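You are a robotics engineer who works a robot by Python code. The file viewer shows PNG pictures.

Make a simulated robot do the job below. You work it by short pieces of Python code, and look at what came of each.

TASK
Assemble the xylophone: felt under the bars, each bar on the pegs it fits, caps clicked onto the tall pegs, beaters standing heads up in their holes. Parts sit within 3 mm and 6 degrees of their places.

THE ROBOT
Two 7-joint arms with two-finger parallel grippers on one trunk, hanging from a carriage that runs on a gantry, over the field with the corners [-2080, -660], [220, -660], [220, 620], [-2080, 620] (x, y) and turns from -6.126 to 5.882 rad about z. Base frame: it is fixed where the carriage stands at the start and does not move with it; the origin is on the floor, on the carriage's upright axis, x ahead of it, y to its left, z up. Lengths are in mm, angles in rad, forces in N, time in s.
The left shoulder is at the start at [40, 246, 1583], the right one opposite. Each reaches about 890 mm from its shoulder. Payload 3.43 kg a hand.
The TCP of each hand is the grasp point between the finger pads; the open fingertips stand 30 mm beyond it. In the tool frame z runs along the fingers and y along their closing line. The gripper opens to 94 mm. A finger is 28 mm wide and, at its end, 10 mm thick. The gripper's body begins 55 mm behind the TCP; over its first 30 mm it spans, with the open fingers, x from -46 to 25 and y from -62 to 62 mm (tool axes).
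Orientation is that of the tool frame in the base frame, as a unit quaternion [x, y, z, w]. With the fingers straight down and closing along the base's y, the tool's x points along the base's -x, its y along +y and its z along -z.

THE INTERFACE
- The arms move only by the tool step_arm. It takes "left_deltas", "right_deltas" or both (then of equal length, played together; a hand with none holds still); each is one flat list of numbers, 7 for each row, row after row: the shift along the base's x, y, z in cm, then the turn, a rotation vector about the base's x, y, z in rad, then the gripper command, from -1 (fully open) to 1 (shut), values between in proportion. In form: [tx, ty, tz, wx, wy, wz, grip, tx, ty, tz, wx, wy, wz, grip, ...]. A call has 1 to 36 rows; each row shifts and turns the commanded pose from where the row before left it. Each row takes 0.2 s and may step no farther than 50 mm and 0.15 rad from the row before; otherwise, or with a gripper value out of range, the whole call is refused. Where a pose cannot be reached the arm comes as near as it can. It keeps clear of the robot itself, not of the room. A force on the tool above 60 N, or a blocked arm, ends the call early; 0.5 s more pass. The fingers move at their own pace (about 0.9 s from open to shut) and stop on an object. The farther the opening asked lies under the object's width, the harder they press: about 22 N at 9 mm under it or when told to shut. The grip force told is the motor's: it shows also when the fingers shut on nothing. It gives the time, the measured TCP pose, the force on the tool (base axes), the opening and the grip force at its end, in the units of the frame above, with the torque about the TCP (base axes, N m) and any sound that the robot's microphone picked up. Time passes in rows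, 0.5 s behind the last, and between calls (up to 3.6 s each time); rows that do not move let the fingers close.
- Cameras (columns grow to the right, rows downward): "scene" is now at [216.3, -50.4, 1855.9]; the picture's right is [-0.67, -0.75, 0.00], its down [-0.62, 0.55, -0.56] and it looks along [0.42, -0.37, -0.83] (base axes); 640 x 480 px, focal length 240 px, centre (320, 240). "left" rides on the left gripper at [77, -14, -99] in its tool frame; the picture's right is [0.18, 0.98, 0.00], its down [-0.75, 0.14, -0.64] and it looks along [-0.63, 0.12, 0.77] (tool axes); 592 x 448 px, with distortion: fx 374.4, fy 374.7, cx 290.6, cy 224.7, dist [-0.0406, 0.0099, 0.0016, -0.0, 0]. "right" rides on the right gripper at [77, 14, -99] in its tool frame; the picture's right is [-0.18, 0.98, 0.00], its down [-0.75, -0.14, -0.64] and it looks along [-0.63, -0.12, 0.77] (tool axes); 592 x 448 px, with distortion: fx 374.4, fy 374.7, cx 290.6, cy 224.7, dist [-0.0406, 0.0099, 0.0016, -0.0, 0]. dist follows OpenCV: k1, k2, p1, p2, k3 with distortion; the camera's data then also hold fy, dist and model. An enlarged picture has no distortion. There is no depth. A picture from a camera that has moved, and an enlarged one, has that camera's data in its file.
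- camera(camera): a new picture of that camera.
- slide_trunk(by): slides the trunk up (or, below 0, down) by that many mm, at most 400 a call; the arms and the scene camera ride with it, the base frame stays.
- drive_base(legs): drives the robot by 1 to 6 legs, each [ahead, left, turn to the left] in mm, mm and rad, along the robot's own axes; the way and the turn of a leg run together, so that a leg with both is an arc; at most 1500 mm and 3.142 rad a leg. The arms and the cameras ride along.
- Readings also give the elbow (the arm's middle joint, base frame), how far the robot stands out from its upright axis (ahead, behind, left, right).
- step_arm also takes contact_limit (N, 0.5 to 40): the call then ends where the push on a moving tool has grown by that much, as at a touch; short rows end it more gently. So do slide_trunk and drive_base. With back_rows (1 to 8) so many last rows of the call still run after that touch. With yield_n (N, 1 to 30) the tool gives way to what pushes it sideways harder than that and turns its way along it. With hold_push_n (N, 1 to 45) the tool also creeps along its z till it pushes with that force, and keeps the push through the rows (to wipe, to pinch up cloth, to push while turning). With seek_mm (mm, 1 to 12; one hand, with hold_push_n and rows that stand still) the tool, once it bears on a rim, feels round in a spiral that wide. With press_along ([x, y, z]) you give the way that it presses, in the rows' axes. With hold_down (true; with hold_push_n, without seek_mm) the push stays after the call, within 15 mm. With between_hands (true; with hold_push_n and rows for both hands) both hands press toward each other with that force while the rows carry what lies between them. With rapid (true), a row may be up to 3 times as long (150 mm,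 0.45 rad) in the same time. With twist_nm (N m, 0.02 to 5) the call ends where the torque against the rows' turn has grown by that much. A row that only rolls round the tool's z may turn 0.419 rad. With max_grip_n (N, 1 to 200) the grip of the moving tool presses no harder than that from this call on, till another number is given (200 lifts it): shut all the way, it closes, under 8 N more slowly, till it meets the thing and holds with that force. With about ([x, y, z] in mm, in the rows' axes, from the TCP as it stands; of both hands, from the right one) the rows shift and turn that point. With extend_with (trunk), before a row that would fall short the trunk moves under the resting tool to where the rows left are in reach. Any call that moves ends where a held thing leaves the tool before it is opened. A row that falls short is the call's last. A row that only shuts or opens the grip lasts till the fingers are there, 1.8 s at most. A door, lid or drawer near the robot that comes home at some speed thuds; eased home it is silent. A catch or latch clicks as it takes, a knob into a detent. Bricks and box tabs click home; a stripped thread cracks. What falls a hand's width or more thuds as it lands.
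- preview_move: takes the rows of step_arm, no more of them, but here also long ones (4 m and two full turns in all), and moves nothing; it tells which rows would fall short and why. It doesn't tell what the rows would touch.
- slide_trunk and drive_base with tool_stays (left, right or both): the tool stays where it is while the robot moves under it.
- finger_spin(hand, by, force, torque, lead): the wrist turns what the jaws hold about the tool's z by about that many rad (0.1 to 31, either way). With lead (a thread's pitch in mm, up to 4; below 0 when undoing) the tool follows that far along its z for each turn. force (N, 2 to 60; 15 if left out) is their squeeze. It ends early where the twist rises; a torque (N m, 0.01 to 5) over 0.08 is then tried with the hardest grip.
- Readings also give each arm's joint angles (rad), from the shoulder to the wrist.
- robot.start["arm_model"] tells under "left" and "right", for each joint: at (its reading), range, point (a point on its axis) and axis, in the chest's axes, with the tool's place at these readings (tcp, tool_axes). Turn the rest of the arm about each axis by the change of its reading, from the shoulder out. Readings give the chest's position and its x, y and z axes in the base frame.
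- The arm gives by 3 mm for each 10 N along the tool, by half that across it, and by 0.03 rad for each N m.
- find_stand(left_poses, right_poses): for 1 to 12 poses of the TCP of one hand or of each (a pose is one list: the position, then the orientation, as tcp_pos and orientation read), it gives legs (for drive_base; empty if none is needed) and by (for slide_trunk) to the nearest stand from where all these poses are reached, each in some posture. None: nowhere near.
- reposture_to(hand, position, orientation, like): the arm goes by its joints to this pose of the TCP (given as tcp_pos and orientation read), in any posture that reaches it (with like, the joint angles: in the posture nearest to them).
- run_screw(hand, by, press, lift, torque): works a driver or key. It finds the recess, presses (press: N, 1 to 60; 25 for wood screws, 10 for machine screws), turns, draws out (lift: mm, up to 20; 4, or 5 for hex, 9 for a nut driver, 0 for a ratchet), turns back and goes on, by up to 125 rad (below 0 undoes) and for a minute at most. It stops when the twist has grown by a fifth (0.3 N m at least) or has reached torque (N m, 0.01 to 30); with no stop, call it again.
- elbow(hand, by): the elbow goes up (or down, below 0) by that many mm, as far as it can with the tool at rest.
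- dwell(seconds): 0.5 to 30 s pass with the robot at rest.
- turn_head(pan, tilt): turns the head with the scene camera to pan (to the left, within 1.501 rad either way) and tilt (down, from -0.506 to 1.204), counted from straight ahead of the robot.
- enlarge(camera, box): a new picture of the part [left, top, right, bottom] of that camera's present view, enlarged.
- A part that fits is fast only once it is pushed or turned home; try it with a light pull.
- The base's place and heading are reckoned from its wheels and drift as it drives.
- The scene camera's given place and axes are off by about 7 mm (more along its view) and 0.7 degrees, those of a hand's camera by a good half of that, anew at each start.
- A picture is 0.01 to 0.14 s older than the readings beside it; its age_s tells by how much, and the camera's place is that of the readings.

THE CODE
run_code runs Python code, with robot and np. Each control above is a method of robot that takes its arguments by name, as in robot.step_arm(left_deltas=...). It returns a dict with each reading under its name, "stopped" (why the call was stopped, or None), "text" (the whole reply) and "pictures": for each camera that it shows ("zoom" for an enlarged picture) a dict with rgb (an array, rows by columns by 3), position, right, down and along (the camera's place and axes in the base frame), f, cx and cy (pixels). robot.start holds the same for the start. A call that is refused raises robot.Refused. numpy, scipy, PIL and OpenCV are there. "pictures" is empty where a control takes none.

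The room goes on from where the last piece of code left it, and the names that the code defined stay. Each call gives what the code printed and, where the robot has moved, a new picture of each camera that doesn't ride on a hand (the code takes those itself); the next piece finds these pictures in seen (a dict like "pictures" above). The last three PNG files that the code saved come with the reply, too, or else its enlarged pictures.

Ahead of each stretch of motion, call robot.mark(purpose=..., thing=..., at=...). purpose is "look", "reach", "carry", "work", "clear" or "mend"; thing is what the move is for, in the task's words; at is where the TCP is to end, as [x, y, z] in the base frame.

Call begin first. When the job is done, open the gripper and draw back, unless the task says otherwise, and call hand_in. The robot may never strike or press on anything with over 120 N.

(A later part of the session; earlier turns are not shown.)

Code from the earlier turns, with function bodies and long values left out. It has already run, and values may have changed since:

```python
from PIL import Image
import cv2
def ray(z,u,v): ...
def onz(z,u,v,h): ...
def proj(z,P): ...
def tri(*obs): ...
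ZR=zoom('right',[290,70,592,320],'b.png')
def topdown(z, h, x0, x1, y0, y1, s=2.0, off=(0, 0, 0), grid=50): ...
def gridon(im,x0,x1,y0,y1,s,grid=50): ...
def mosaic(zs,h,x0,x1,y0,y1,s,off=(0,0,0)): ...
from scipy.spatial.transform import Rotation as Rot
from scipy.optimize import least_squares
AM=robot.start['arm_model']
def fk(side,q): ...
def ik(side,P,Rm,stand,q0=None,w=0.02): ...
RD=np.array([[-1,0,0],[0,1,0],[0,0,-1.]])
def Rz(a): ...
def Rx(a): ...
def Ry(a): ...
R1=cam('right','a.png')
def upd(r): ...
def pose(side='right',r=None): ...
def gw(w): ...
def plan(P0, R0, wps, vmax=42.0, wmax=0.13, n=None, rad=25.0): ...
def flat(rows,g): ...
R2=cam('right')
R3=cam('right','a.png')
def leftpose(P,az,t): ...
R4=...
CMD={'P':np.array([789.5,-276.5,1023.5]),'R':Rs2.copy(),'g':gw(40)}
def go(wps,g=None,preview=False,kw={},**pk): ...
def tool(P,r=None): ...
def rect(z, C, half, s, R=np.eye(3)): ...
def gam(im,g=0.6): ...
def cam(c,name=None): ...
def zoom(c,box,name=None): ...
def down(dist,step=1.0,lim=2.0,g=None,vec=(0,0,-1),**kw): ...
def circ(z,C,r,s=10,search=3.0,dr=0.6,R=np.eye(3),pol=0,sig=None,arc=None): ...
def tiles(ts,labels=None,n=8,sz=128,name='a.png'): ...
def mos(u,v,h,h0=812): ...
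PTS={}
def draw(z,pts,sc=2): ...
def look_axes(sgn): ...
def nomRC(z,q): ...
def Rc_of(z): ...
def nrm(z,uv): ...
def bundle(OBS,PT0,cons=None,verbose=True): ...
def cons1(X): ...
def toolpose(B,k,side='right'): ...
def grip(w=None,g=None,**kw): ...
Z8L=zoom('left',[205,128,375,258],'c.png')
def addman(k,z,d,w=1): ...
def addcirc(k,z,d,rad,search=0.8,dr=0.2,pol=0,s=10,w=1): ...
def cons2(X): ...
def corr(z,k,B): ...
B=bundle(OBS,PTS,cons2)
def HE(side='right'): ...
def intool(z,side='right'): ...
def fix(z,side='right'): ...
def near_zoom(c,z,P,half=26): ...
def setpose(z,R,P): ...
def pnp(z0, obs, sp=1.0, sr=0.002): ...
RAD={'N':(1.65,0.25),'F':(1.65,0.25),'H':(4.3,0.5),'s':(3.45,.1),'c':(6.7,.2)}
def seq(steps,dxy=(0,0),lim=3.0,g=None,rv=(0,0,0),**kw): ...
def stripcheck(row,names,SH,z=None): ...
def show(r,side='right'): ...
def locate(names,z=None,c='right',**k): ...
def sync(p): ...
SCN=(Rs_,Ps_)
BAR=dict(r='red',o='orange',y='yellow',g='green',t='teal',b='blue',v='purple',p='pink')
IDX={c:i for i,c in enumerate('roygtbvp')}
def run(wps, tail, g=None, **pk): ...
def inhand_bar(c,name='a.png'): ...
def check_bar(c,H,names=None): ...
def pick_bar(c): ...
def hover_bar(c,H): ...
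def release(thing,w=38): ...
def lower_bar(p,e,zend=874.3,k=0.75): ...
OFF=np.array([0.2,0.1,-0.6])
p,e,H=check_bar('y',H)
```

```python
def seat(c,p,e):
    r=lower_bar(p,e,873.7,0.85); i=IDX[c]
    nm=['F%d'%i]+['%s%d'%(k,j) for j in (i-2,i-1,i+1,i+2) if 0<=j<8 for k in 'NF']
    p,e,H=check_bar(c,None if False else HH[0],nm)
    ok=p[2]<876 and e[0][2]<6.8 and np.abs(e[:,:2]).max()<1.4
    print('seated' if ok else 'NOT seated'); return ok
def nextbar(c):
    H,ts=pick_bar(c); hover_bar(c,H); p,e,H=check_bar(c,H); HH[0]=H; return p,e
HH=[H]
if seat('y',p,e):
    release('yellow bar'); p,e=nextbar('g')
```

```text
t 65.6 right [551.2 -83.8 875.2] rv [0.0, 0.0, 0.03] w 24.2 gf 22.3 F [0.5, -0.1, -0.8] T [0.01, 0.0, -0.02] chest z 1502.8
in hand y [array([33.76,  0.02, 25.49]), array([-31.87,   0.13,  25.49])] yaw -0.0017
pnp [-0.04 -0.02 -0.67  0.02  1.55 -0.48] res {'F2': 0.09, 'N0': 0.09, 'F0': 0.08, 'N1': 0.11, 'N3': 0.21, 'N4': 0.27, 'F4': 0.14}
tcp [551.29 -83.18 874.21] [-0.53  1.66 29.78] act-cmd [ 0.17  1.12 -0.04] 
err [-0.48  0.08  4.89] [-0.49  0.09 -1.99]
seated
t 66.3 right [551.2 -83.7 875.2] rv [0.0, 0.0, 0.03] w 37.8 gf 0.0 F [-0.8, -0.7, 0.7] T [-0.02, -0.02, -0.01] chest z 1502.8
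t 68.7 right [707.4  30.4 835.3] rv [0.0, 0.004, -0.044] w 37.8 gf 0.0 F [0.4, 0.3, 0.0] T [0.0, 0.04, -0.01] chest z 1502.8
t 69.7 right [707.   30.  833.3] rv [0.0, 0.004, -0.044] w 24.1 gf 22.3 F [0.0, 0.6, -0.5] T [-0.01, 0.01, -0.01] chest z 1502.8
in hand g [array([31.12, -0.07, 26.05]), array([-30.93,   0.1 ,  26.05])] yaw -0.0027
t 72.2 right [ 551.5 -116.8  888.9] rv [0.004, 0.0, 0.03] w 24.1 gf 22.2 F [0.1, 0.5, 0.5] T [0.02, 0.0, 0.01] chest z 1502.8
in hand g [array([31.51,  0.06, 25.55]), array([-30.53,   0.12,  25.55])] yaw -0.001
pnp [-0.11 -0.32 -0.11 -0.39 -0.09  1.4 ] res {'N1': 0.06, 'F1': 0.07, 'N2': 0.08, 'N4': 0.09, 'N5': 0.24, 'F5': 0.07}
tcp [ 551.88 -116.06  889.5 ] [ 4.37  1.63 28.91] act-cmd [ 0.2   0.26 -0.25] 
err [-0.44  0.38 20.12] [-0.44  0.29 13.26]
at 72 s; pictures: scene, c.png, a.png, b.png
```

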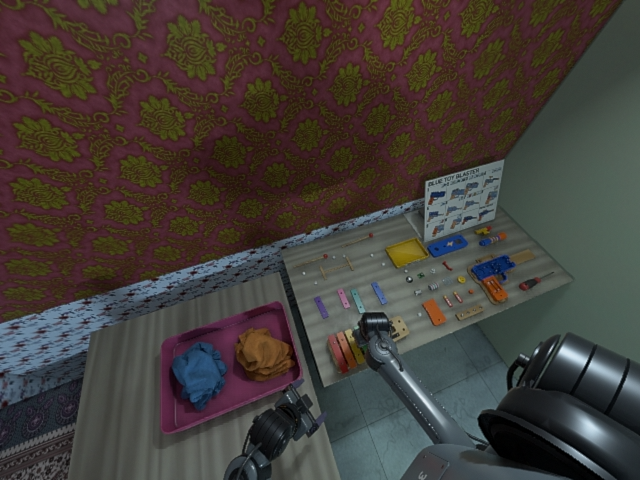

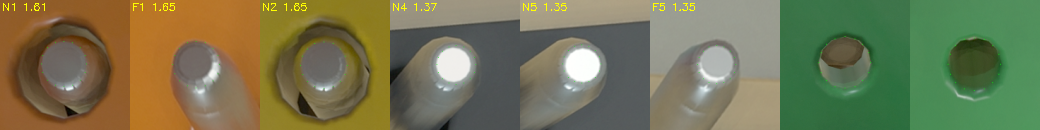

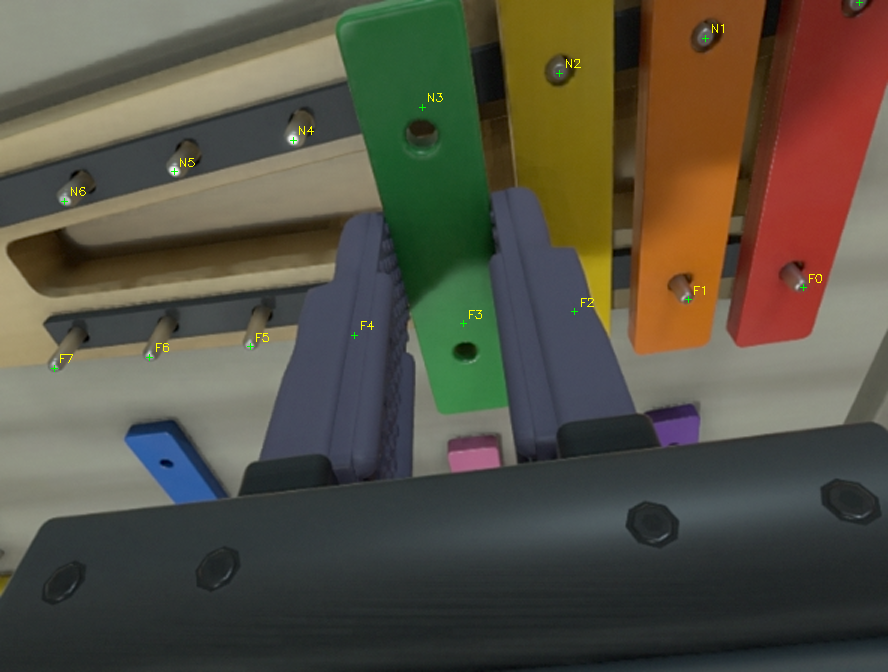

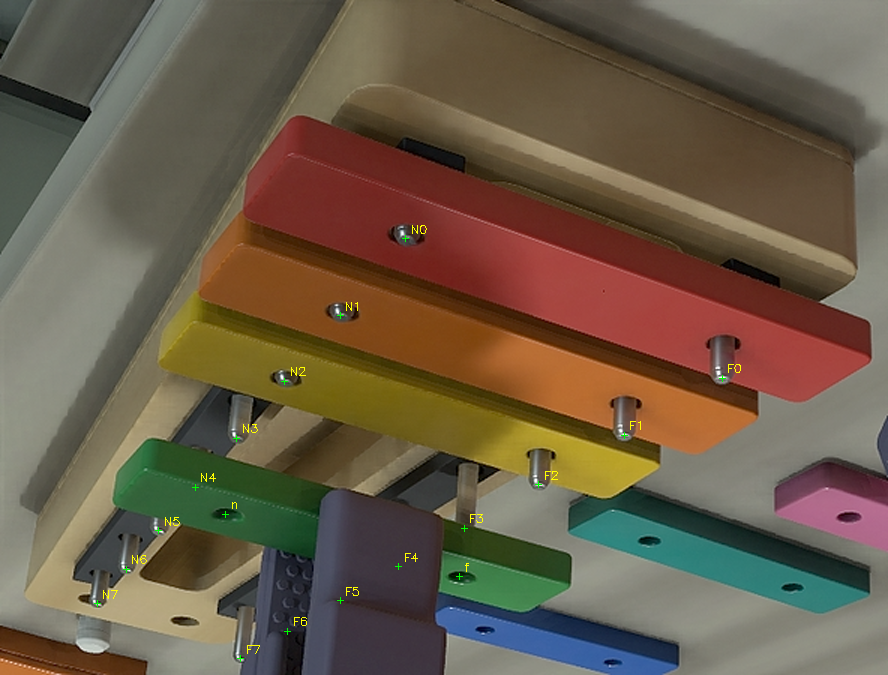

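```python
def safe(e): return np.abs(e[:,:2]).max()<2.5 and abs(e[0][1]-e[1][1])<1.0
cur='g'
for nxt in 'tb':
    if not(safe(e) and seat(cur,p,e)): break
    release(BAR[cur]+' bar'); p,e=nextbar(nxt); cur=nxt
print(cur)
```

```text
t 74.5 right [ 552.4 -116.9  873.9] rv [0.004, 0.002, 0.028] w 24.1 gf 21.7 F [1.1, 0.0, -0.3] T [0.0, -0.02, 0.01] chest z 1501.9
in hand g [array([32.25,  0.22, 23.37]), array([-29.79,   0.89,  23.37])] yaw -0.0109
pnp [-0.37  1.18 -0.39  0.2   1.77  1.93] res {'F3': 0.28, 'N1': 0.04, 'F1': 0.05, 'N2': 0.08, 'N4': 0.06, 'N5': 0.35, 'F5': 0.16}
tcp [ 551.93 -116.13  873.79] [ 2.77  2.51 27.53] act-cmd [-0.12  0.48 -0.16] 
err [-1.15  0.45  6.61] [-1.17  0.88 -0.29]
seated
t 75.5 right [ 552.4 -116.6  873.9] rv [0.004, 0.0, 0.028] w 37.8 gf 0.1 F [-0.3, 0.2, 0.4] T [0.0, 0.02, -0.04] chest z 1501.8
t 77.8 right [ 709.9 -174.6  835. ] rv [0.002, -0.004, -0.042] w 37.8 gf 0.1 F [0.4, 0.1, 0.0] T [0.02, 0.01, 0.0] chest z 1501.8
t 78.6 right [ 709.7 -174.5  834.9] rv [0.002, -0.004, -0.042] w 24.2 gf 21.9 F [0.6, -0.7, 0.7] T [-0.01, 0.03, -0.02] chest z 1501.8
in hand t [array([29.02, -0.13, 27.26]), array([-29.44,   0.12,  27.26])] yaw -0.0042
t 80.7 right [ 552.2 -149.4  890.5] rv [0.002, -0.002, 0.024] w 24.2 gf 22.3 F [-0.2, 0.0, -0.5] T [0.03, -0.04, 0.03] chest z 1501.8
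in hand t [array([29.54,  0.  , 26.27]), array([-28.91,   0.2 ,  26.27])] yaw -0.0034
pnp [-0.36  0.47  0.79 -0.05  0.07  0.69] res {'N2': 0.06, 'F2': 0.11, 'N3': 0.09, 'N5': 0.11, 'N6': 0.22, 'F6': 0.05}
tcp [ 552.25 -149.01  891.4 ] [ 3.87 -2.06 23.88] act-cmd [-0.14  0.29  0.45] 
err [-0.82  0.51 21.19] [-0.81  0.26 14.57]
t 83.4 right [ 553.5 -150.6  873.7] rv [0.002, -0.002, 0.022] w 24.2 gf 21.8 F [-0.3, 0.8, 1.2] T [0.05, 0.02, -0.01] chest z 1501.2
  > stopped in row 9 (right hand): the force on the tool changed by as much as was asked; the commanded pose now lies on the row's line, as far along as the tool got
in hand t [array([29.21, -0.02, 27.13]), array([-29.25,   0.46,  27.13])] yaw -0.0082
pnp [-1.27  0.84 -0.6  -0.75  0.1  -1.56] res {'F4': 1.34, 'N2': 0.1, 'F2': 0.55, 'N3': 0.19, 'N5': 0.48, 'N6': 0.12, 'F6': 0.76}
tcp [ 552.44 -150.24  874.51] [ 1.53 -4.32 21.41] act-cmd [-0.63 -0.61  0.81] 
err [-0.22 -0.72  3.37] [-0.22 -0.84 -3.12]
seated
t 84.1 right [ 553.4 -150.6  873.8] rv [0.004, -0.002, 0.032] w 38.2 gf 0.0 F [-0.5, -0.9, -0.3] T [-0.03, 0.02, 0.0] chest z 1501.2
t 86.7 right [ 709.3 -275.9  835. ] rv [0.0, 0.0, 0.01] w 38.2 gf 0.1 F [-0.7, 0.8, 0.7] T [0.03, 0.0, 0.01] chest z 1501.2
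t 87.5 right [ 709.6 -276.   835.1] rv [0.0, 0.0, 0.01] w 24.0 gf 22.0 F [0.1, 0.9, 0.2] T [-0.03, -0.01, 0.01] chest z 1501.2
in hand b [array([27.18,  0.21, 26.83]), array([-27.68,  -0.1 ,  26.83])] yaw 0.0058
t 90.4 right [ 552.3 -183.1  891.4] rv [0.0, 0.004, 0.024] w 24.0 gf 22.4 F [1.0, 0.1, 0.3] T [-0.01, -0.03, -0.01] chest z 1501.6
in hand b [array([27.4 ,  0.21, 26.45]), array([-27.46,   0.04,  26.45])] yaw 0.0031
pnp [ 0.02  1.28 -0.87  0.43  1.06  1.44] res {'N3': 0.07, 'F3': 0.13, 'N4': 0.09, 'N6': 0.1, 'N7': 0.09, 'F7': 0.12}
tcp [ 553.05 -182.39  890.46] [-0.04  6.24 26.62] act-cmd [-0.31 -0.05 -0.07] 
err [-0.9   0.13 20.3 ] [-0.89 -0.31 13.22]
b
at 90 s; pictures: scene, c.png, a.png, b.png
```

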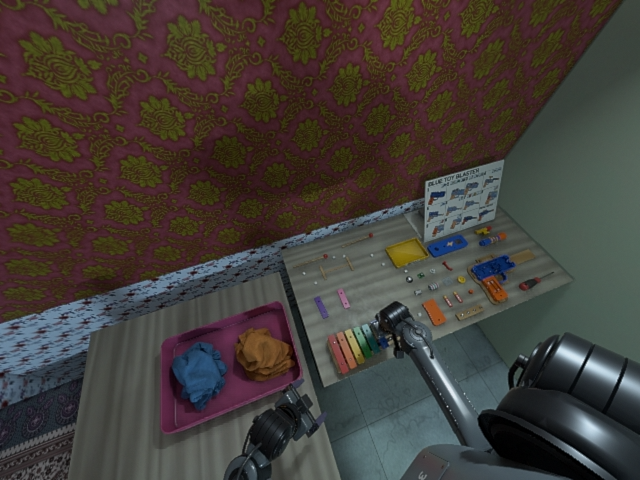

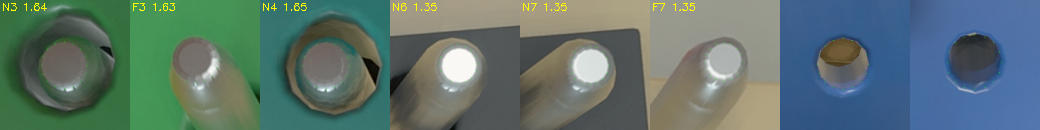

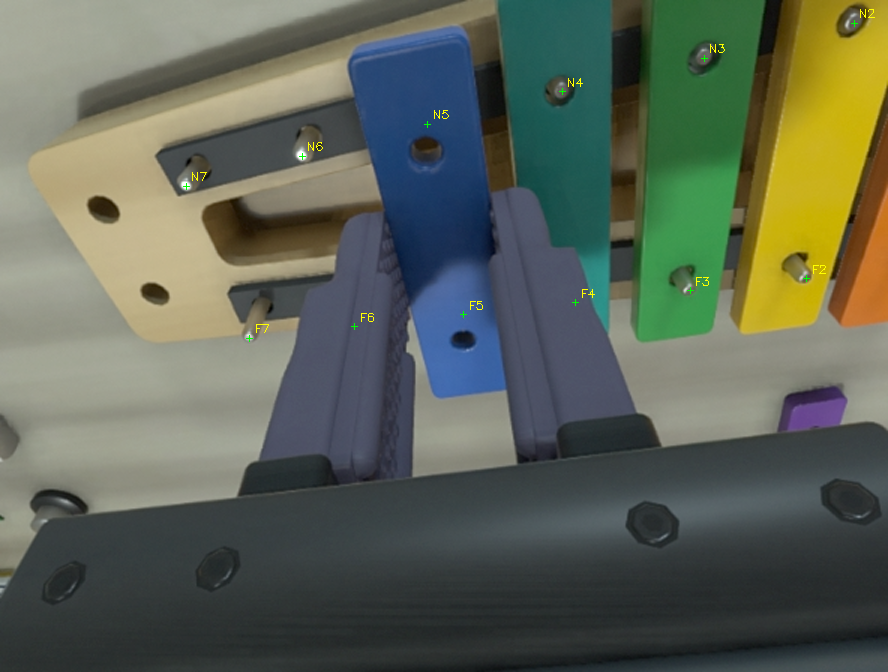

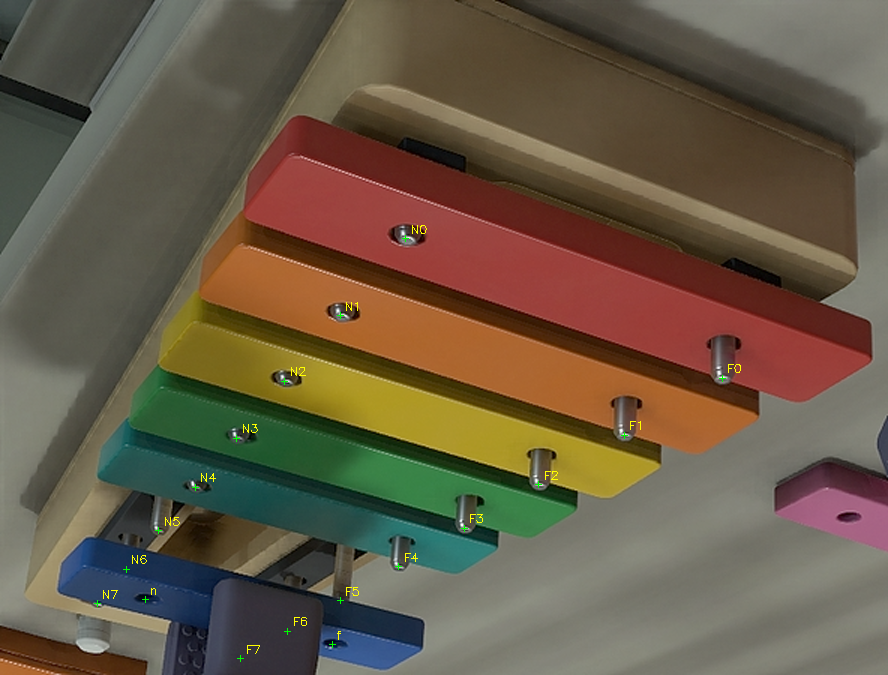

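```python
HOBS=[]
def measure_holes():
    z=cam('right'); p,Rw,Rc,Pc=locate(['N%d'%j for j in range(3,8) if j!=IDX[cur]]+['F%d'%j for j in range(2,8) if abs(j-IDX[cur])>1],z)
    ts=[]
    for n in ('H0','H1'):
        zz=setpose(near_zoom('right',setpose(z,Rc,Pc),PTS[n],37),Rc,Pc)
        Q,rd,sc,t=circ(zz,PTS[n],4.3,search=2,dr=0.8); print(n,Q,rd); ts.append(t); HOBS.append((n,zz,proj(zz,Q)[0],Q,rd))
    return ts
th=measure_holes()
def seat(c,p,e):
    r=lower_bar(p,e,874.2,0.85); i=IDX[c]
    nm=['%s%d'%(k,j) for j in (i-3,i-2,i-1,i+1,i+2) if 0<=j<8 for k in 'NF']
    p,e,H=check_bar(c,HH[0],nm)
    ok=p[2]<876.3 and e[0][2]<6.8 and np.abs(e[:,:2]).max()<1.4
    print('seated' if ok else 'NOT seated'); return ok
OFF=np.array([-0.3,0.2,-0.1])
for nxt in 'vp':
    if not(safe(e) and seat(cur,p,e)): break
    release(BAR[cur]+' bar'); p,e=nextbar(nxt); cur=nxt
print(cur)
if cur=='p': th+=measure_holes()
tiles(th,n=4,sz=180,name='c.png')
```

```text
pnp [ 0.12  1.44 -1.01 -0.67  1.57  1.06] res {'N3': 0.11, 'N4': 0.1, 'N6': 0.08, 'N7': 0.11, 'F2': 0.05, 'F3': 0.14, 'F7': 0.11}
H0 [ 540.54 -284.62  829.43] 4.627730862894867
H1 [ 572.22 -283.54  829.43] 4.582715855804084
t 92.5 right [ 553.9 -182.5  873.5] rv [0.0, 0.002, 0.024] w 24.0 gf 21.3 F [-0.4, 0.0, -0.5] T [-0.01, -0.02, 0.01] chest z 1501.6
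in hand b [array([27.09,  0.11, 27.29]), array([-27.78,   0.23,  27.29])] yaw -0.0023
pnp [-0.61  1.51 -0.8   0.33  1.9   0.4 ] res {'F2': 0.1, 'N3': 0.08, 'F3': 0.1, 'N4': 0.13, 'N6': 0.03, 'N7': 0.06, 'F7': 0.17}
tcp [ 554.03 -182.26  874.24] [-2.3   5.19 26.76] act-cmd [-0.08  0.   -0.03] 
err [0.43 0.1  3.21] [ 0.43 -0.04 -3.81]
seated
t 93.2 right [ 553.9 -182.5  873.5] rv [0.0, 0.002, 0.024] w 38.1 gf 0.0 F [0.3, -0.2, -0.8] T [0.02, 0.0, 0.03] chest z 1501.6
t 95.8 right [737.4 -24.2 835.5] rv [0.0, 0.006, 0.084] w 38.1 gf 0.0 F [-0.4, -0.2, 0.5] T [0.0, 0.0, -0.01] chest z 1501.6
t 96.8 right [737.7 -24.  834.6] rv [0.0, 0.006, 0.084] w 24.3 gf 22.5 F [-0.9, -0.3, -0.4] T [0.0, 0.0, -0.03] chest z 1501.6
in hand v [array([25.53,  0.08, 25.86]), array([-25.74,  -0.01,  25.86])] yaw 0.0018
t 99.5 right [ 556.2 -215.5  888.3] rv [-0.004, -0.002, 0.03] w 24.3 gf 21.5 F [1.1, -0.1, -0.8] T [-0.01, 0.03, 0.0] chest z 1501.6
in hand v [array([25.95,  0.17, 25.25]), array([-25.31,   0.01,  25.25])] yaw 0.0031
pnp [-0.36  0.67  0.17 -0.26  0.97  0.52] res {'N4': 0.06, 'F4': 0.14, 'N5': 0.11, 'N7': 0.06}
tcp [ 556.06 -214.96  888.52] [-5.82  1.65 29.17] act-cmd [ 1.05  0.44 -0.53] 
err [ 0.88  0.28 19.44] [ 0.89 -0.01 12.63]
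t 101.5 right [ 554.6 -214.7  875.6] rv [-0.004, -0.002, 0.03] w 24.3 gf 22.1 F [-0.3, 0.0, 0.5] T [0.0, -0.01, -0.01] chest z 1501.6
in hand v [array([25.95,  0.15, 25.2 ]), array([-25.31,  -0.01,  25.2 ])] yaw 0.0032
pnp [-0.56  0.53 -0.03 -1.32  1.54  1.48] res {'F3': 0.03, 'N4': 0.08, 'F4': 0.17, 'N5': 0.07, 'N7': 0.12}
tcp [ 554.74 -214.78  874.35] [-4.82  1.08 30.61] act-cmd [ 0.48  0.73 -0.38] 
err [-0.42  0.43  5.3 ] [-0.41  0.21 -1.48]
seated
t 102.3 right [ 554.5 -214.7  875.6] rv [-0.004, -0.002, 0.03] w 38.0 gf 0.1 F [0.1, -0.1, -0.9] T [0.0, 0.0, 0.02] chest z 1501.6
t 104.9 right [ 740.1 -122.9  833.7] rv [-0.002, 0.0, -0.008] w 38.0 gf 0.1 F [0.5, -0.2, -0.1] T [-0.01, -0.02, 0.02] chest z 1501.6
t 105.6 right [ 740.2 -122.8  833.7] rv [-0.002, 0.0, -0.008] w 24.3 gf 21.8 F [-0.1, 0.5, 0.5] T [0.02, -0.01, 0.0] chest z 1501.6
in hand p [array([24.58,  0.18, 25.48]), array([-23.09,  -0.13,  25.48])] yaw 0.0064
t 108.7 right [ 557.5 -249.3  889.1] rv [0.0, 0.0, 0.028] w 24.3 gf 22.2 F [0.6, 0.4, 0.4] T [0.05, 0.01, 0.02] chest z 1501.6
in hand p [array([24.62,  0.12, 25.44]), array([-23.04,  -0.12,  25.44])] yaw 0.0051
pnp [-0.31  1.32 -1.46  0.16  0.82  1.21] res {'N5': 0.02, 'F5': 0.09, 'N6': 0.06}
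tcp [ 557.98 -248.16  888.64] [-1.57  2.83 28.31] act-cmd [ 1.11  0.2  -0.04] 
err [ 1.29  0.13 19.4 ] [ 1.3  -0.27 12.55]
p
pnp [-0.2   1.41 -1.53 -0.1   1.45  1.15] res {'N4': 0.08, 'N5': 0.02, 'N6': 0.07, 'F4': 0.19, 'F5': 0.04}
H0 [ 540.62 -284.88  829.43] 4.670618348912593
H1 [ 572.24 -284.07  829.43] 4.500085301578496
at 109 s; pictures: scene, a.png, b.png, c.png
```

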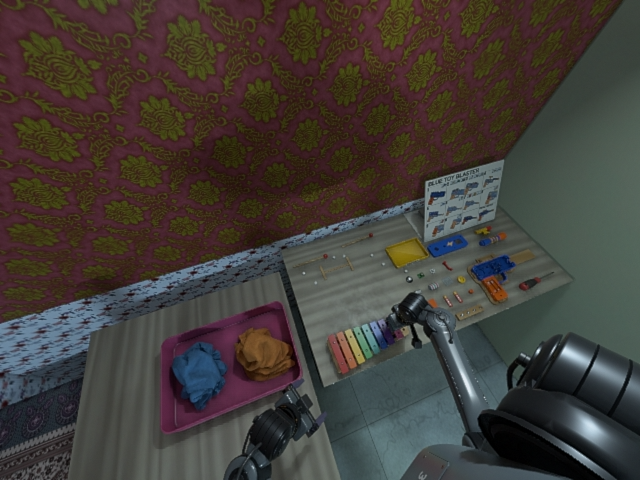

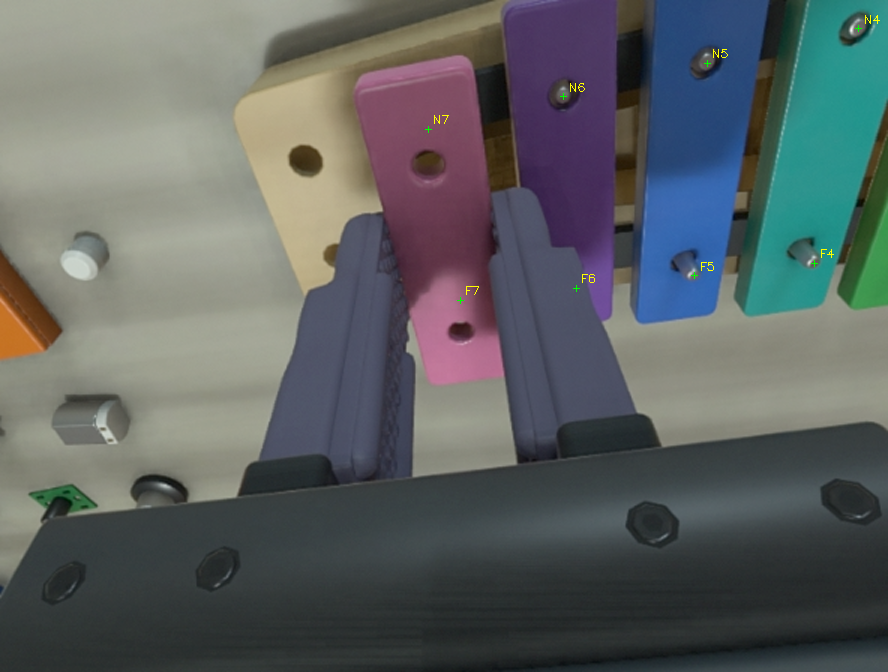

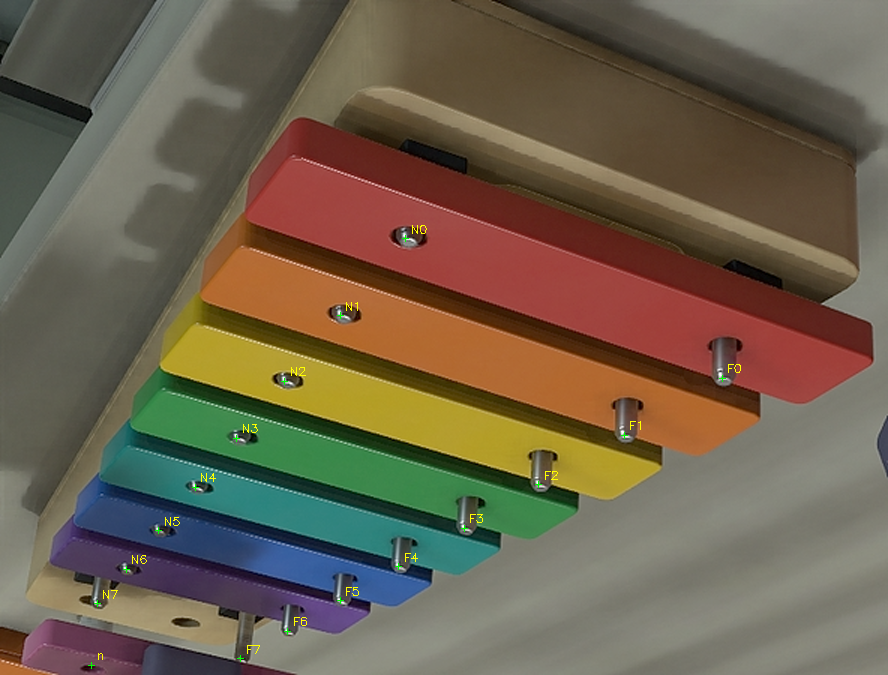

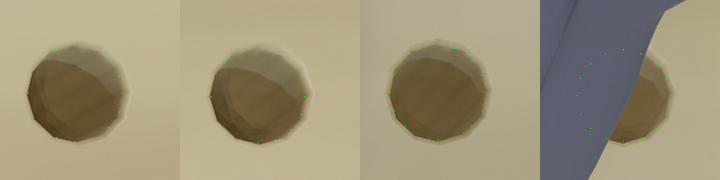

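```python
PTS['H0']=np.array([540.6,-284.75,829.4]); PTS['H1']=np.array([572.25,-283.7,829.4])
ok=safe(e) and seat('p',p,e)
if ok: release('pink bar',w=34)
ZS3=zoom('scene',[290,215,420,312],'a.png')
Zc7=zoom('right',[0,140,100,215],'c.png')
Image.fromarray(np.vstack([cv2.resize(z['rgb'][170:330],None,fx=2,fy=2,interpolation=cv2.INTER_CUBIC) for z in (R1,R2,R4)])).save('b.png')
```

```text
t 110.7 right [ 556.2 -248.   874.4] rv [0.0, -0.002, 0.028] w 24.3 gf 22.2 F [0.7, 0.0, 0.2] T [-0.01, -0.02, 0.01] chest z 1501.6
in hand p [array([24.81,  0.15, 24.95]), array([-22.85,  -0.12,  24.95])] yaw 0.0056
pnp [ 0.06 -0.09  0.01  0.06  0.49  0.15] res {'F4': 0.03, 'N5': 0.1, 'F5': 0.11, 'N6': 0.1}
tcp [ 556.   -247.31  873.62] [-2.78  0.33 27.97] act-cmd [ 0.23  0.98 -0.62] 
err [-0.82  0.98  4.8 ] [-0.8   0.53 -1.94]
seated
t 111.4 right [ 556.1 -248.2  874.1] rv [0.0, 0.0, 0.028] w 33.8 gf 0.2 F [-0.5, 0.0, 1.8] T [0.01, 0.01, -0.04] chest z 1501.6
at 111 s; pictures: scene, a.png, c.png, b.png
```

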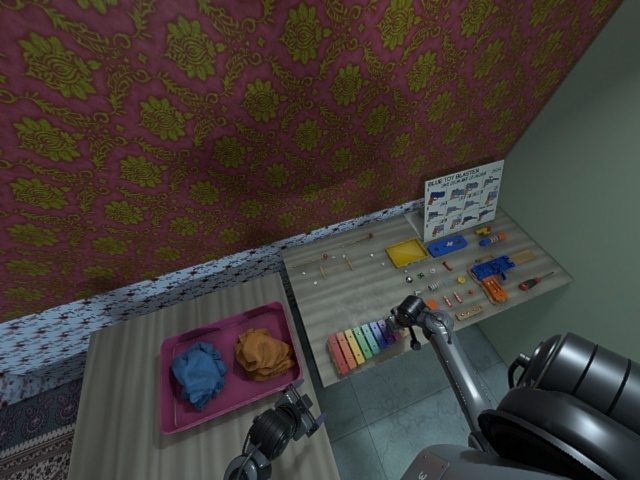

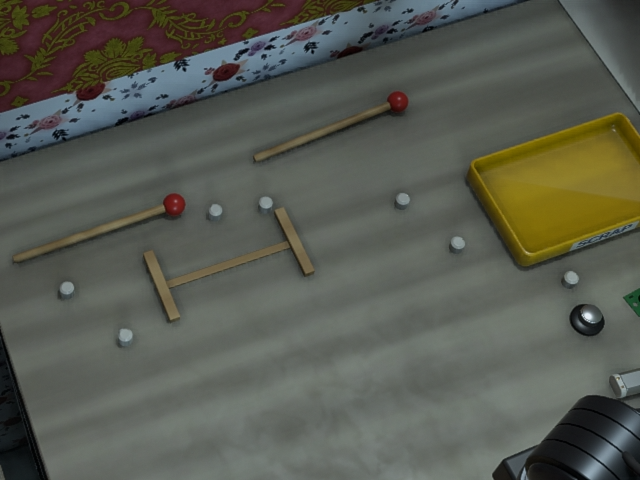

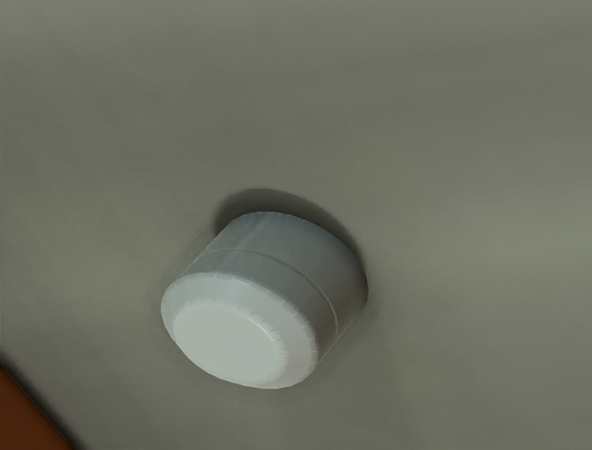

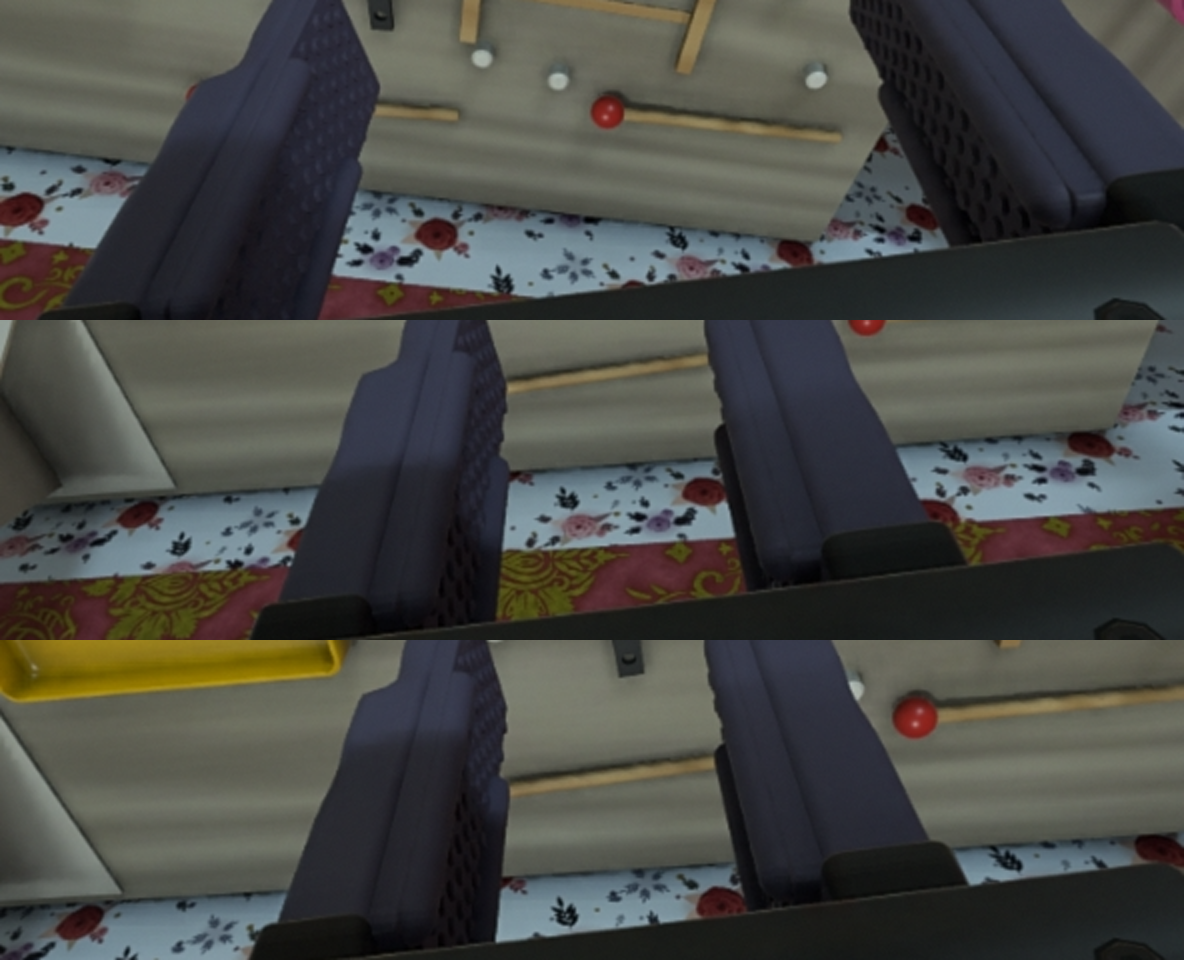

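```python
c1_,c2_,c4_=corr(R1,'R1',B),corr(R2,'R2',B),corr(R4,'R4',B)
zs3=setpose(ZS3,*SCN)
print('wall',tri((c2_,351,256),(c4_,360,301.5),(zs3,226,72)),tri((c2_,283.5,258.5),(c4_,282.5,306.5)))
print('headA',tri((c1_,303.3,225.8),(c2_,433,169),(c4_,457.3,208.3),(zs3,174,205)))
print('tipA',tri((c1_,419.5,238.5),(c2_,565,157),(zs3,15,259)),onz(zs3,15,259,803))
print('headB',onz(zs3,398,102,809.5),'tipB',onz(zs3,255,158,803),onz(c1_,228.5,227.5,803))
for i,uv in enumerate([(66,288),(125,335),(215,210),(265,202),(402,198),(457,242),(570,277)]): print(i,onz(zs3,*uv,811),PTS['c%d'%i])
print('H corners',[onz(zs3,*uv,808).round() for uv in [(149,252),(175,319),(280,209),(310,272)]])
z=cam('right'); p,Rw,Rc,Pc=locate(['N5','N6','F5','F4'],z); zc=setpose(Zc7,Rc,Pc)
def ring(z,C,r,col,im):
    th=np.linspace(0,2*np.pi,40); uv=proj(z,np.array(C)+np.c_[r*np.cos(th),r*np.sin(th),0*th])
    for u,v in uv: cv2.circle(im,(int(round(u)),int(round(v))),1,col,-1)
for h in (811.,812,813):
    Q,rd,sc,t=circ(zc,onz(zc,229,343,h),5,search=.7,dr=.8); print(h,Q,rd)
Q,rd,sc,t=circ(zc,onz(zc,229,343,812),5,search=.7,dr=.8)
im=gam(zc['rgb']).copy()
for h,rr_ in [(812,rd),(810.3,6.75),(805,6.75),(799,6.75)]: ring(zc,[Q[0],Q[1],h],rr_,(0,255,0),im)
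Image.fromarray(im).save('a.png')
print('c7 tri',tri((zc,229,343),(corr(ZR,'R0',B),108,208),(corr(Z8L,'L3',B),69,419)))
```

```text
wall (array([1071.33, -223.09,  825.81]), [1.1, 1.3, 0.4]) (array([1064.86, -314.49,  830.22]), [0.1, 0.1])
headA (array([ 955.18, -123.84,  809.05]), [0.6, 0.6, 0.6, 0.5])
tipA (array([953.84,  33.8 , 805.82]), [0.6, 0.8, 0.2]) [955.1   33.64 803.  ]
headB [ 987.82 -376.04  809.5 ] tipB [ 980.   -217.96  803.  ] [ 980.22 -218.05  803.  ]
0 [906.56  -0.84 811.  ] [906.7   -2.93 810.27]
1 [844.9  -35.62 811.  ] [845.39 -37.38 810.27]
2 [ 935.14 -157.46  811.  ] [ 935.25 -159.11  810.27]
3 [ 926.81 -205.04  811.  ] [ 926.07 -206.71  810.27]
4 [ 885.83 -328.34  811.  ] [ 885.26 -329.52  810.27]
5 [ 825.93 -354.44  811.  ] [ 825.57 -355.73  810.28]
6 [ 758.57 -433.11  811.  ] [ 758.7  -435.08  810.26]
H corners [array([916., -84., 808.]), array([845., -83., 808.]), array([ 916., -216.,  808.]), array([ 846., -215.,  808.])]
pnp [-0.04 -0.17 -0.17 -0.17  0.44  1.24] res {'N5': 0.04, 'N6': 0.14, 'F5': 0.08, 'F4': 0.07}
811.0 [ 572.23 -384.1   811.  ] 4.683783317037827
812 [ 571.68 -383.18  812.  ] 4.635206440858454
813 [ 571.13 -382.22  813.  ] 4.600681441631466
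c7 tri (array([ 572.58, -385.48,  810.14]), [0.5, 1.0, 0.9])
at 111 s; pictures: c.png, a.png
```

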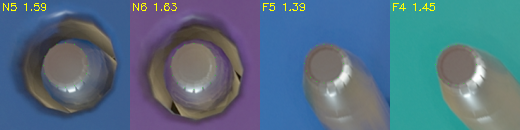

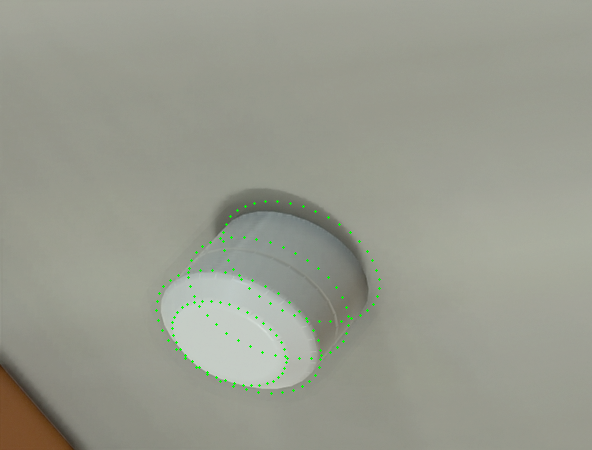

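```python
def Rhor(az,roll_up=True):
    zt=np.array([np.cos(az),np.sin(az),0]); xt=np.array([0,0,1.]); return np.c_[xt,np.cross(zt,xt),zt]
TB=[('c2',(935,-158,833),Rz(.3)@RD),('c0',(906,-2,833),Rz(.3)@RD),('c6',(758,-434,833),RD),('c7',(572,-385,833),RD),('F0',(585,-16,880),RD),('F4',(582,-148,900),RD),('F7',(580,-247,900),RD),
    ('bA',(954,-70,830),Rz(np.pi/2)@RD),('bB',(985,-322,830),Ry(-0.09)@Rz(np.pi/2+.05)@RD)]
for az in (0.3,0,-0.4,-0.8,-1.2):
    TB.append(('H0 %.1f'%az,(540.6-23*np.cos(az),-284.7-23*np.sin(az),925),Rhor(az)))
for st in [(216,-30,0.62,1350),(216,-20,0.7,1360)]:
    print(st)
    for n,P,Rm in TB:
        best=None
        for q0 in ([0,0,0.4,1.7,0,-1.7,0],[-0.6,0.1,0.5,1.9,0,0,0],[-0.6,0.1,0.5,1.9,0,0,2.5],[-0.6,0.1,0.5,1.9,0,0,-2.5]):
            q,e_,er,el=ik('right',P,Rm,st,q0=q0); sc=e_+er*100
            if best is None or sc<best[0]-0.5: best=(sc,q,e_,er,el)
        print(n,best[1],round(best[2],1),round(best[3],3),best[4].round())
```

```text
(216, -30, 0.62, 1350)
c2 [ 0.43  0.24  0.48  1.06  0.02 -1.54 -0.23] 0.0 0.0 [ 576. -190. 1065.]
c0 [ 0.5   0.12  0.21  1.01 -0.   -1.53  0.08] 0.0 0.0 [ 572. -135. 1071.]
c6 [ 0.03  0.11  1.12  1.56  0.18 -1.68 -0.69] 0.0 0.0 [ 449. -246. 1017.]
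c7 [-0.2  -0.35  1.15  2.05  0.56 -1.66 -1.11] 0.0 0.0 [ 295. -165. 1026.]
F0 [-0.35 -0.02 -0.07  2.14 -0.19 -1.79  0.86] 0.0 0.0 [ 315. -252. 1021.]
F4 [-0.56 -0.17  0.26  2.35  0.01 -1.77  0.3 ] 0.0 0.0 [ 239. -257. 1050.]
F7 [-0.52 -0.33  0.6   2.36  0.24 -1.76 -0.29] 0.0 0.0 [ 223. -212. 1055.]
bA [ 0.59  0.22  0.31  0.83  0.02 -1.45 -1.35] 0.0 0.0 [ 609. -153. 1094.]
bB [ 0.51  0.46  0.71  0.75  0.02 -1.33 -1.85] 0.0 0.0 [ 623. -250. 1104.]
H0 0.3 [-1.1   0.57 -0.51  1.8   1.4   0.55 -2.32] 0.1 0.0 [ 286. -490. 1193.]
H0 0.0 [-1.1   0.27 -0.37  1.88  1.3   0.52 -2.48] 0.1 0.0 [ 209. -435. 1175.]
H0 -0.4 [-1.05 -0.35 -0.02  1.97  0.91  0.6  -2.77] 0.0 0.0 [ 112. -262. 1164.]
H0 -0.8 [-0.78 -0.35 -0.12  1.89  1.42  0.43 -2.77] 1.0 0.004 [ 159. -225. 1102.]
H0 -1.2 [-0.63 -0.35  0.05  1.92  1.42  0.24 -2.86] 58.6 0.221 [ 192. -208. 1074.]
(216, -20, 0.7, 1360)
c2 [ 0.35  0.26  0.6   1.11  0.04 -1.54 -0.29] 0.0 0.0 [ 575. -174. 1065.]
c0 [ 0.42  0.15  0.32  1.1   0.   -1.54  0.04] 0.0 0.0 [ 567. -124. 1067.]
c6 [ 0.02  0.12  1.27  1.52  0.2  -1.65 -0.77] 0.0 0.0 [ 463. -226. 1027.]
c7 [-0.12 -0.35  1.35  2.    0.6  -1.64 -1.26] 0.0 0.0 [ 324. -136. 1033.]
F0 [-0.44 -0.03  0.01  2.18 -0.14 -1.74  0.81] 0.0 0.0 [ 310. -249. 1040.]
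F4 [-0.61 -0.26  0.37  2.36  0.1  -1.71  0.16] 0.0 0.0 [ 230. -232. 1072.]
F7 [-0.54 -0.35  0.65  2.34  0.52 -1.73 -0.54] 0.0 0.0 [ 229. -202. 1069.]
bA [ 0.5   0.25  0.43  0.92  0.02 -1.47 -1.39] 0.0 0.0 [ 605. -141. 1088.]
bB [ 0.43  0.5   0.86  0.77  0.01 -1.32 -1.89] 0.0 0.0 [ 628. -234. 1108.]
H0 0.3 [-1.1   0.43 -0.44  1.67  1.42  0.61 -2.21] 11.1 0.014 [ 286. -454. 1193.]
H0 0.0 [-1.1   0.25 -0.38  1.79  1.42  0.51 -2.35] 0.1 0.0 [ 236. -420. 1184.]
H0 -0.4 [-1.05 -0.35  0.01  1.91  1.    0.59 -2.65] 0.0 0.0 [ 131. -261. 1174.]
H0 -0.8 [-0.81 -0.35 -0.05  1.87  1.42  0.38 -2.69] 6.5 0.026 [ 169. -227. 1119.]
H0 -1.2 [-0.64 -0.35  0.14  1.88  1.42  0.18 -2.79] 64.2 0.222 [ 205. -204. 1086.]
at 111 s; pictures: none, as the robot has not moved
```

```python
RG=np.array(AM['right']['range'])
def ikm(side,P,Rm,st,q0s):
    x,y,th,zc=st; Rc=Rz(th); Pc=Rc.T@(np.array(P)-[x,y,zc]); Rr=Rc.T@Rm; rg=np.array(AM[side]['range']); best=None
    for q0 in q0s:
        def f(q):
            p,R,_=fk(side,q); m=np.minimum(q-rg[:,0],rg[:,1]-q)
            return np.r_[(p-Pc)/10,Rot.from_matrix(R@Rr.T).as_rotvec()*30,0.3*np.maximum(0,0.6-m)**2*3]
        s=least_squares(f,np.clip(q0,rg[:,0]+.02,rg[:,1]-.02),bounds=(rg[:,0],rg[:,1]),max_nfev=40)
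        if best is None or s.cost<best.cost: best=s
    q=best.x; p,R,pts=fk(side,q); m=np.minimum(q-rg[:,0],rg[:,1]-q)
    return q,np.linalg.norm(p-Pc),m.min(),Rc@pts[3]+[x,y,zc]
def place_pose(Hc,az,a,L,camup,zt=829.4):
    # returns TCP and R with the tip at height zt over the hole
    s=-1 if camup else 1
    dt=np.array([s*np.cos(a),0,np.sin(a)]); gp=np.array([-s*(14-6*np.sin(a)) if a>0.05 else 0,0,30-6.5*np.cos(a)])
    ztool=np.array([np.cos(az)*np.cos(a),np.sin(az)*np.cos(a),-np.sin(a)]); 
    xt=(np.array([0,0,-1.])-ztool*np.sin(a))/(s*np.cos(a)); R=np.c_[xt,np.cross(ztool,xt),ztool]
    return np.r_[Hc[:2],zt]-R@(gp+L*dt),R
def pick_pose(G,a,camup,yaw=0):
    s=-1 if camup else 1
    gp=np.array([-s*(14-6*np.sin(a)) if a>0.05 else 0,0,30-6.5*np.cos(a)])
    R=Rz(yaw)@Rx(a)@Rz(np.pi/2 if camup else -np.pi/2)@RD
    return np.array(G)-R@gp,R
import time; t0=time.time()
for st in [(216,-30,0.6,1340),(216,-30,0.6,1500)]:
    print(st)
    for a,cu,L in [(0,True,90),(0.5,False,65),(0.5,True,90)]:
        for az in (-0.8,-0.4,0,0.4,0.8):
            P,Rm=place_pose(PTS['H0'],az,a,L,cu)
            q,e_,m,el=ikm('right',P,Rm,st,[[-0.6,0.1,0.5,1.9,0,0,j] for j in ((-2.5,2.5) if cu else (0,))])
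            print(a,cu,az,q,round(e_,1),'margin',round(m,2),el.round())
print(time.time()-t0)
```

```text
(216, -30, 0.6, 1340)
0 True -0.8 [-0.78 -0.36 -0.13  1.9   1.39  0.45 -2.79] 0.1 margin 0.04 [ 154. -221. 1093.]
0 True -0.4 [-1.01 -0.11 -0.23  1.95  1.23  0.49 -2.69] 0.0 margin 0.15 [ 142. -324. 1134.]
0 True 0 [-1.15 -0.4   0.31  1.98  0.16  0.76 -2.9 ] 4.7 margin 0.0 [  90. -265. 1184.]
0 True 0.4 [-1.15 -0.26  0.56  1.91 -0.37  0.86 -3.  ] 2.5 margin 0.0 [ 107. -318. 1181.]
0 True 0.8 [-0.92 -0.13  0.95  1.71 -1.27  0.81  2.9 ] 0.1 margin 0.1 [ 165. -342. 1119.]
0.5 False -0.8 [-0.88 -0.27 -0.22  2.19  1.33 -0.11  0.16] 0.1 margin 0.13 [ 142. -260. 1110.]
0.5 False -0.4 [-1.09  0.13 -0.37  2.22  1.24 -0.12  0.34] 0.1 margin 0.06 [ 171. -398. 1158.]
0.5 False 0 [-1.15 -0.4   0.4   2.16 -0.03  0.1   0.22] 37.7 margin 0.0 [  91. -267. 1185.]
0.5 False 0.4 [-1.15 -0.4   0.75  2.15 -0.65  0.23  0.15] 1.4 margin 0.0 [  91. -277. 1189.]
0.5 False 0.8 [-0.98 -0.22  1.02  2.   -1.17  0.27  0.01] 0.1 margin 0.17 [ 138. -325. 1139.]
0.5 True -0.8 [-0.89 -0.16 -0.32  2.26  1.47 -0.13 -3.  ] 3.9 margin 0.0 [ 154. -292. 1107.]
0.5 True -0.4 [-1.11  0.17 -0.41  2.3   1.3  -0.12 -2.85] 0.1 margin 0.04 [ 174. -410. 1166.]
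0.5 True 0 [-1.15 -0.4   0.42  2.22 -0.06  0.04 -2.91] 52.3 margin 0.0 [  91. -268. 1185.]
0.5 True 0.4 [-1.15 -0.4   0.8   2.2  -0.7   0.21 -2.94] 10.9 margin 0.0 [  90. -279. 1190.]
0.5 True 0.8 [-1.15 -0.14  0.9   2.1  -0.97  0.34 -3.  ] 1.5 margin 0.0 [ 126. -362. 1184.]
(216, -30, 0.6, 1500)
0 True -0.8 [-0.34 -0.4   0.28  1.05  1.41  0.62 -2.29] 0.1 margin 0.0 [ 254. -152. 1193.]
0 True -0.4 [-0.59 -0.26  0.08  1.16  1.22  0.73 -2.32] 0.0 margin 0.14 [ 212. -230. 1210.]
0 True 0 [-0.73 -0.05 -0.04  1.18  1.05  0.87 -2.3 ] 0.0 margin 0.35 [ 210. -309. 1227.]
0 True 0.4 [-0.77  0.18 -0.17  1.1   0.99  1.03 -2.21] 0.0 margin 0.38 [ 246. -375. 1238.]
0 True 0.8 [-0.72  0.38 -0.29  0.96  0.97  1.25 -2.11] 0.0 margin 0.43 [ 301. -413. 1241.]
0.5 False -0.8 [-0.63 -0.21 -0.11  1.52  1.26 -0.1   0.61] 0.0 margin 0.19 [ 207. -246. 1214.]
0.5 False -0.4 [-0.81  0.01 -0.25  1.58  1.08  0.    0.66] 0.0 margin 0.34 [ 200. -334. 1245.]
0.5 False 0 [-0.89  0.33 -0.43  1.56  1.02  0.09  0.76] 0.0 margin 0.26 [ 250. -423. 1273.]
0.5 False 0.4 [-0.95 -0.14  0.5   1.58 -0.36  0.44  0.03] 0.0 margin 0.21 [ 158. -331. 1280.]
0.5 False 0.8 [-0.8  -0.01  0.77  1.38 -1.01  0.39 -0.33] 0.0 margin 0.35 [ 210. -353. 1247.]
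0.5 True -0.8 [-0.68 -0.21 -0.13  1.64  1.27 -0.11 -2.6 ] 0.0 margin 0.19 [ 194. -251. 1223.]
0.5 True -0.4 [-0.86  0.03 -0.26  1.69  1.1  -0.03 -2.53] 0.0 margin 0.29 [ 192. -346. 1257.]
0.5 True 0 [-0.9   0.44 -0.54  1.65  1.14  0.   -2.37] 0.0 margin 0.25 [ 272. -446. 1284.]
0.5 True 0.4 [-0.93  0.69 -0.63  1.6   1.03  0.18 -2.3 ] 0.0 margin 0.23 [ 334. -491. 1315.]
0.5 True 0.8 [-0.91  0.89 -0.68  1.52  0.9   0.42 -2.31] 0.7 margin 0.24 [ 393. -511. 1340.]
5.103357315063477
at 111 s; pictures: none, as the robot has not moved
```

```python
for i,uv in enumerate([(66,288),(125,335),(215,210),(265,202),(402,198),(457,242),(570,277)]):
    PTS['c%d'%i]=np.r_[PTS['c%d'%i][:2]+[0,0.3],810.5]
PTS['c7']=np.array([572.5,-384.8,810.5])
ext=(500,660,-470,-290); im=topdown(setpose(z,Rc,Pc),810,*ext,4); Image.fromarray(gridon(gam(im,.8),*ext,4,20)).save('a.png')
ext=(720,1020,-480,60); im=topdown(zs3,810,*ext,2.2,off=(0,-1.3,0)); Image.fromarray(gridon(gam(im,.8),*ext,2.2,50)).save('b.png')
ext=(720,840,-490,-340); im=topdown(c4_,810,*ext,5); Image.fromarray(gridon(gam(im,.8),*ext,5,20)).save('c.png')
c3_=corr(R3,'R3',B)
print('tray rim',tri((c4_,133,60),(zs3,526,263),(c2_,158,40)))
```

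```text
tray rim (array([ 787.92, -409.58,  799.28]), [1.5, 1.3, 1.8])
at 111 s; pictures: a.png, b.png, c.png
```

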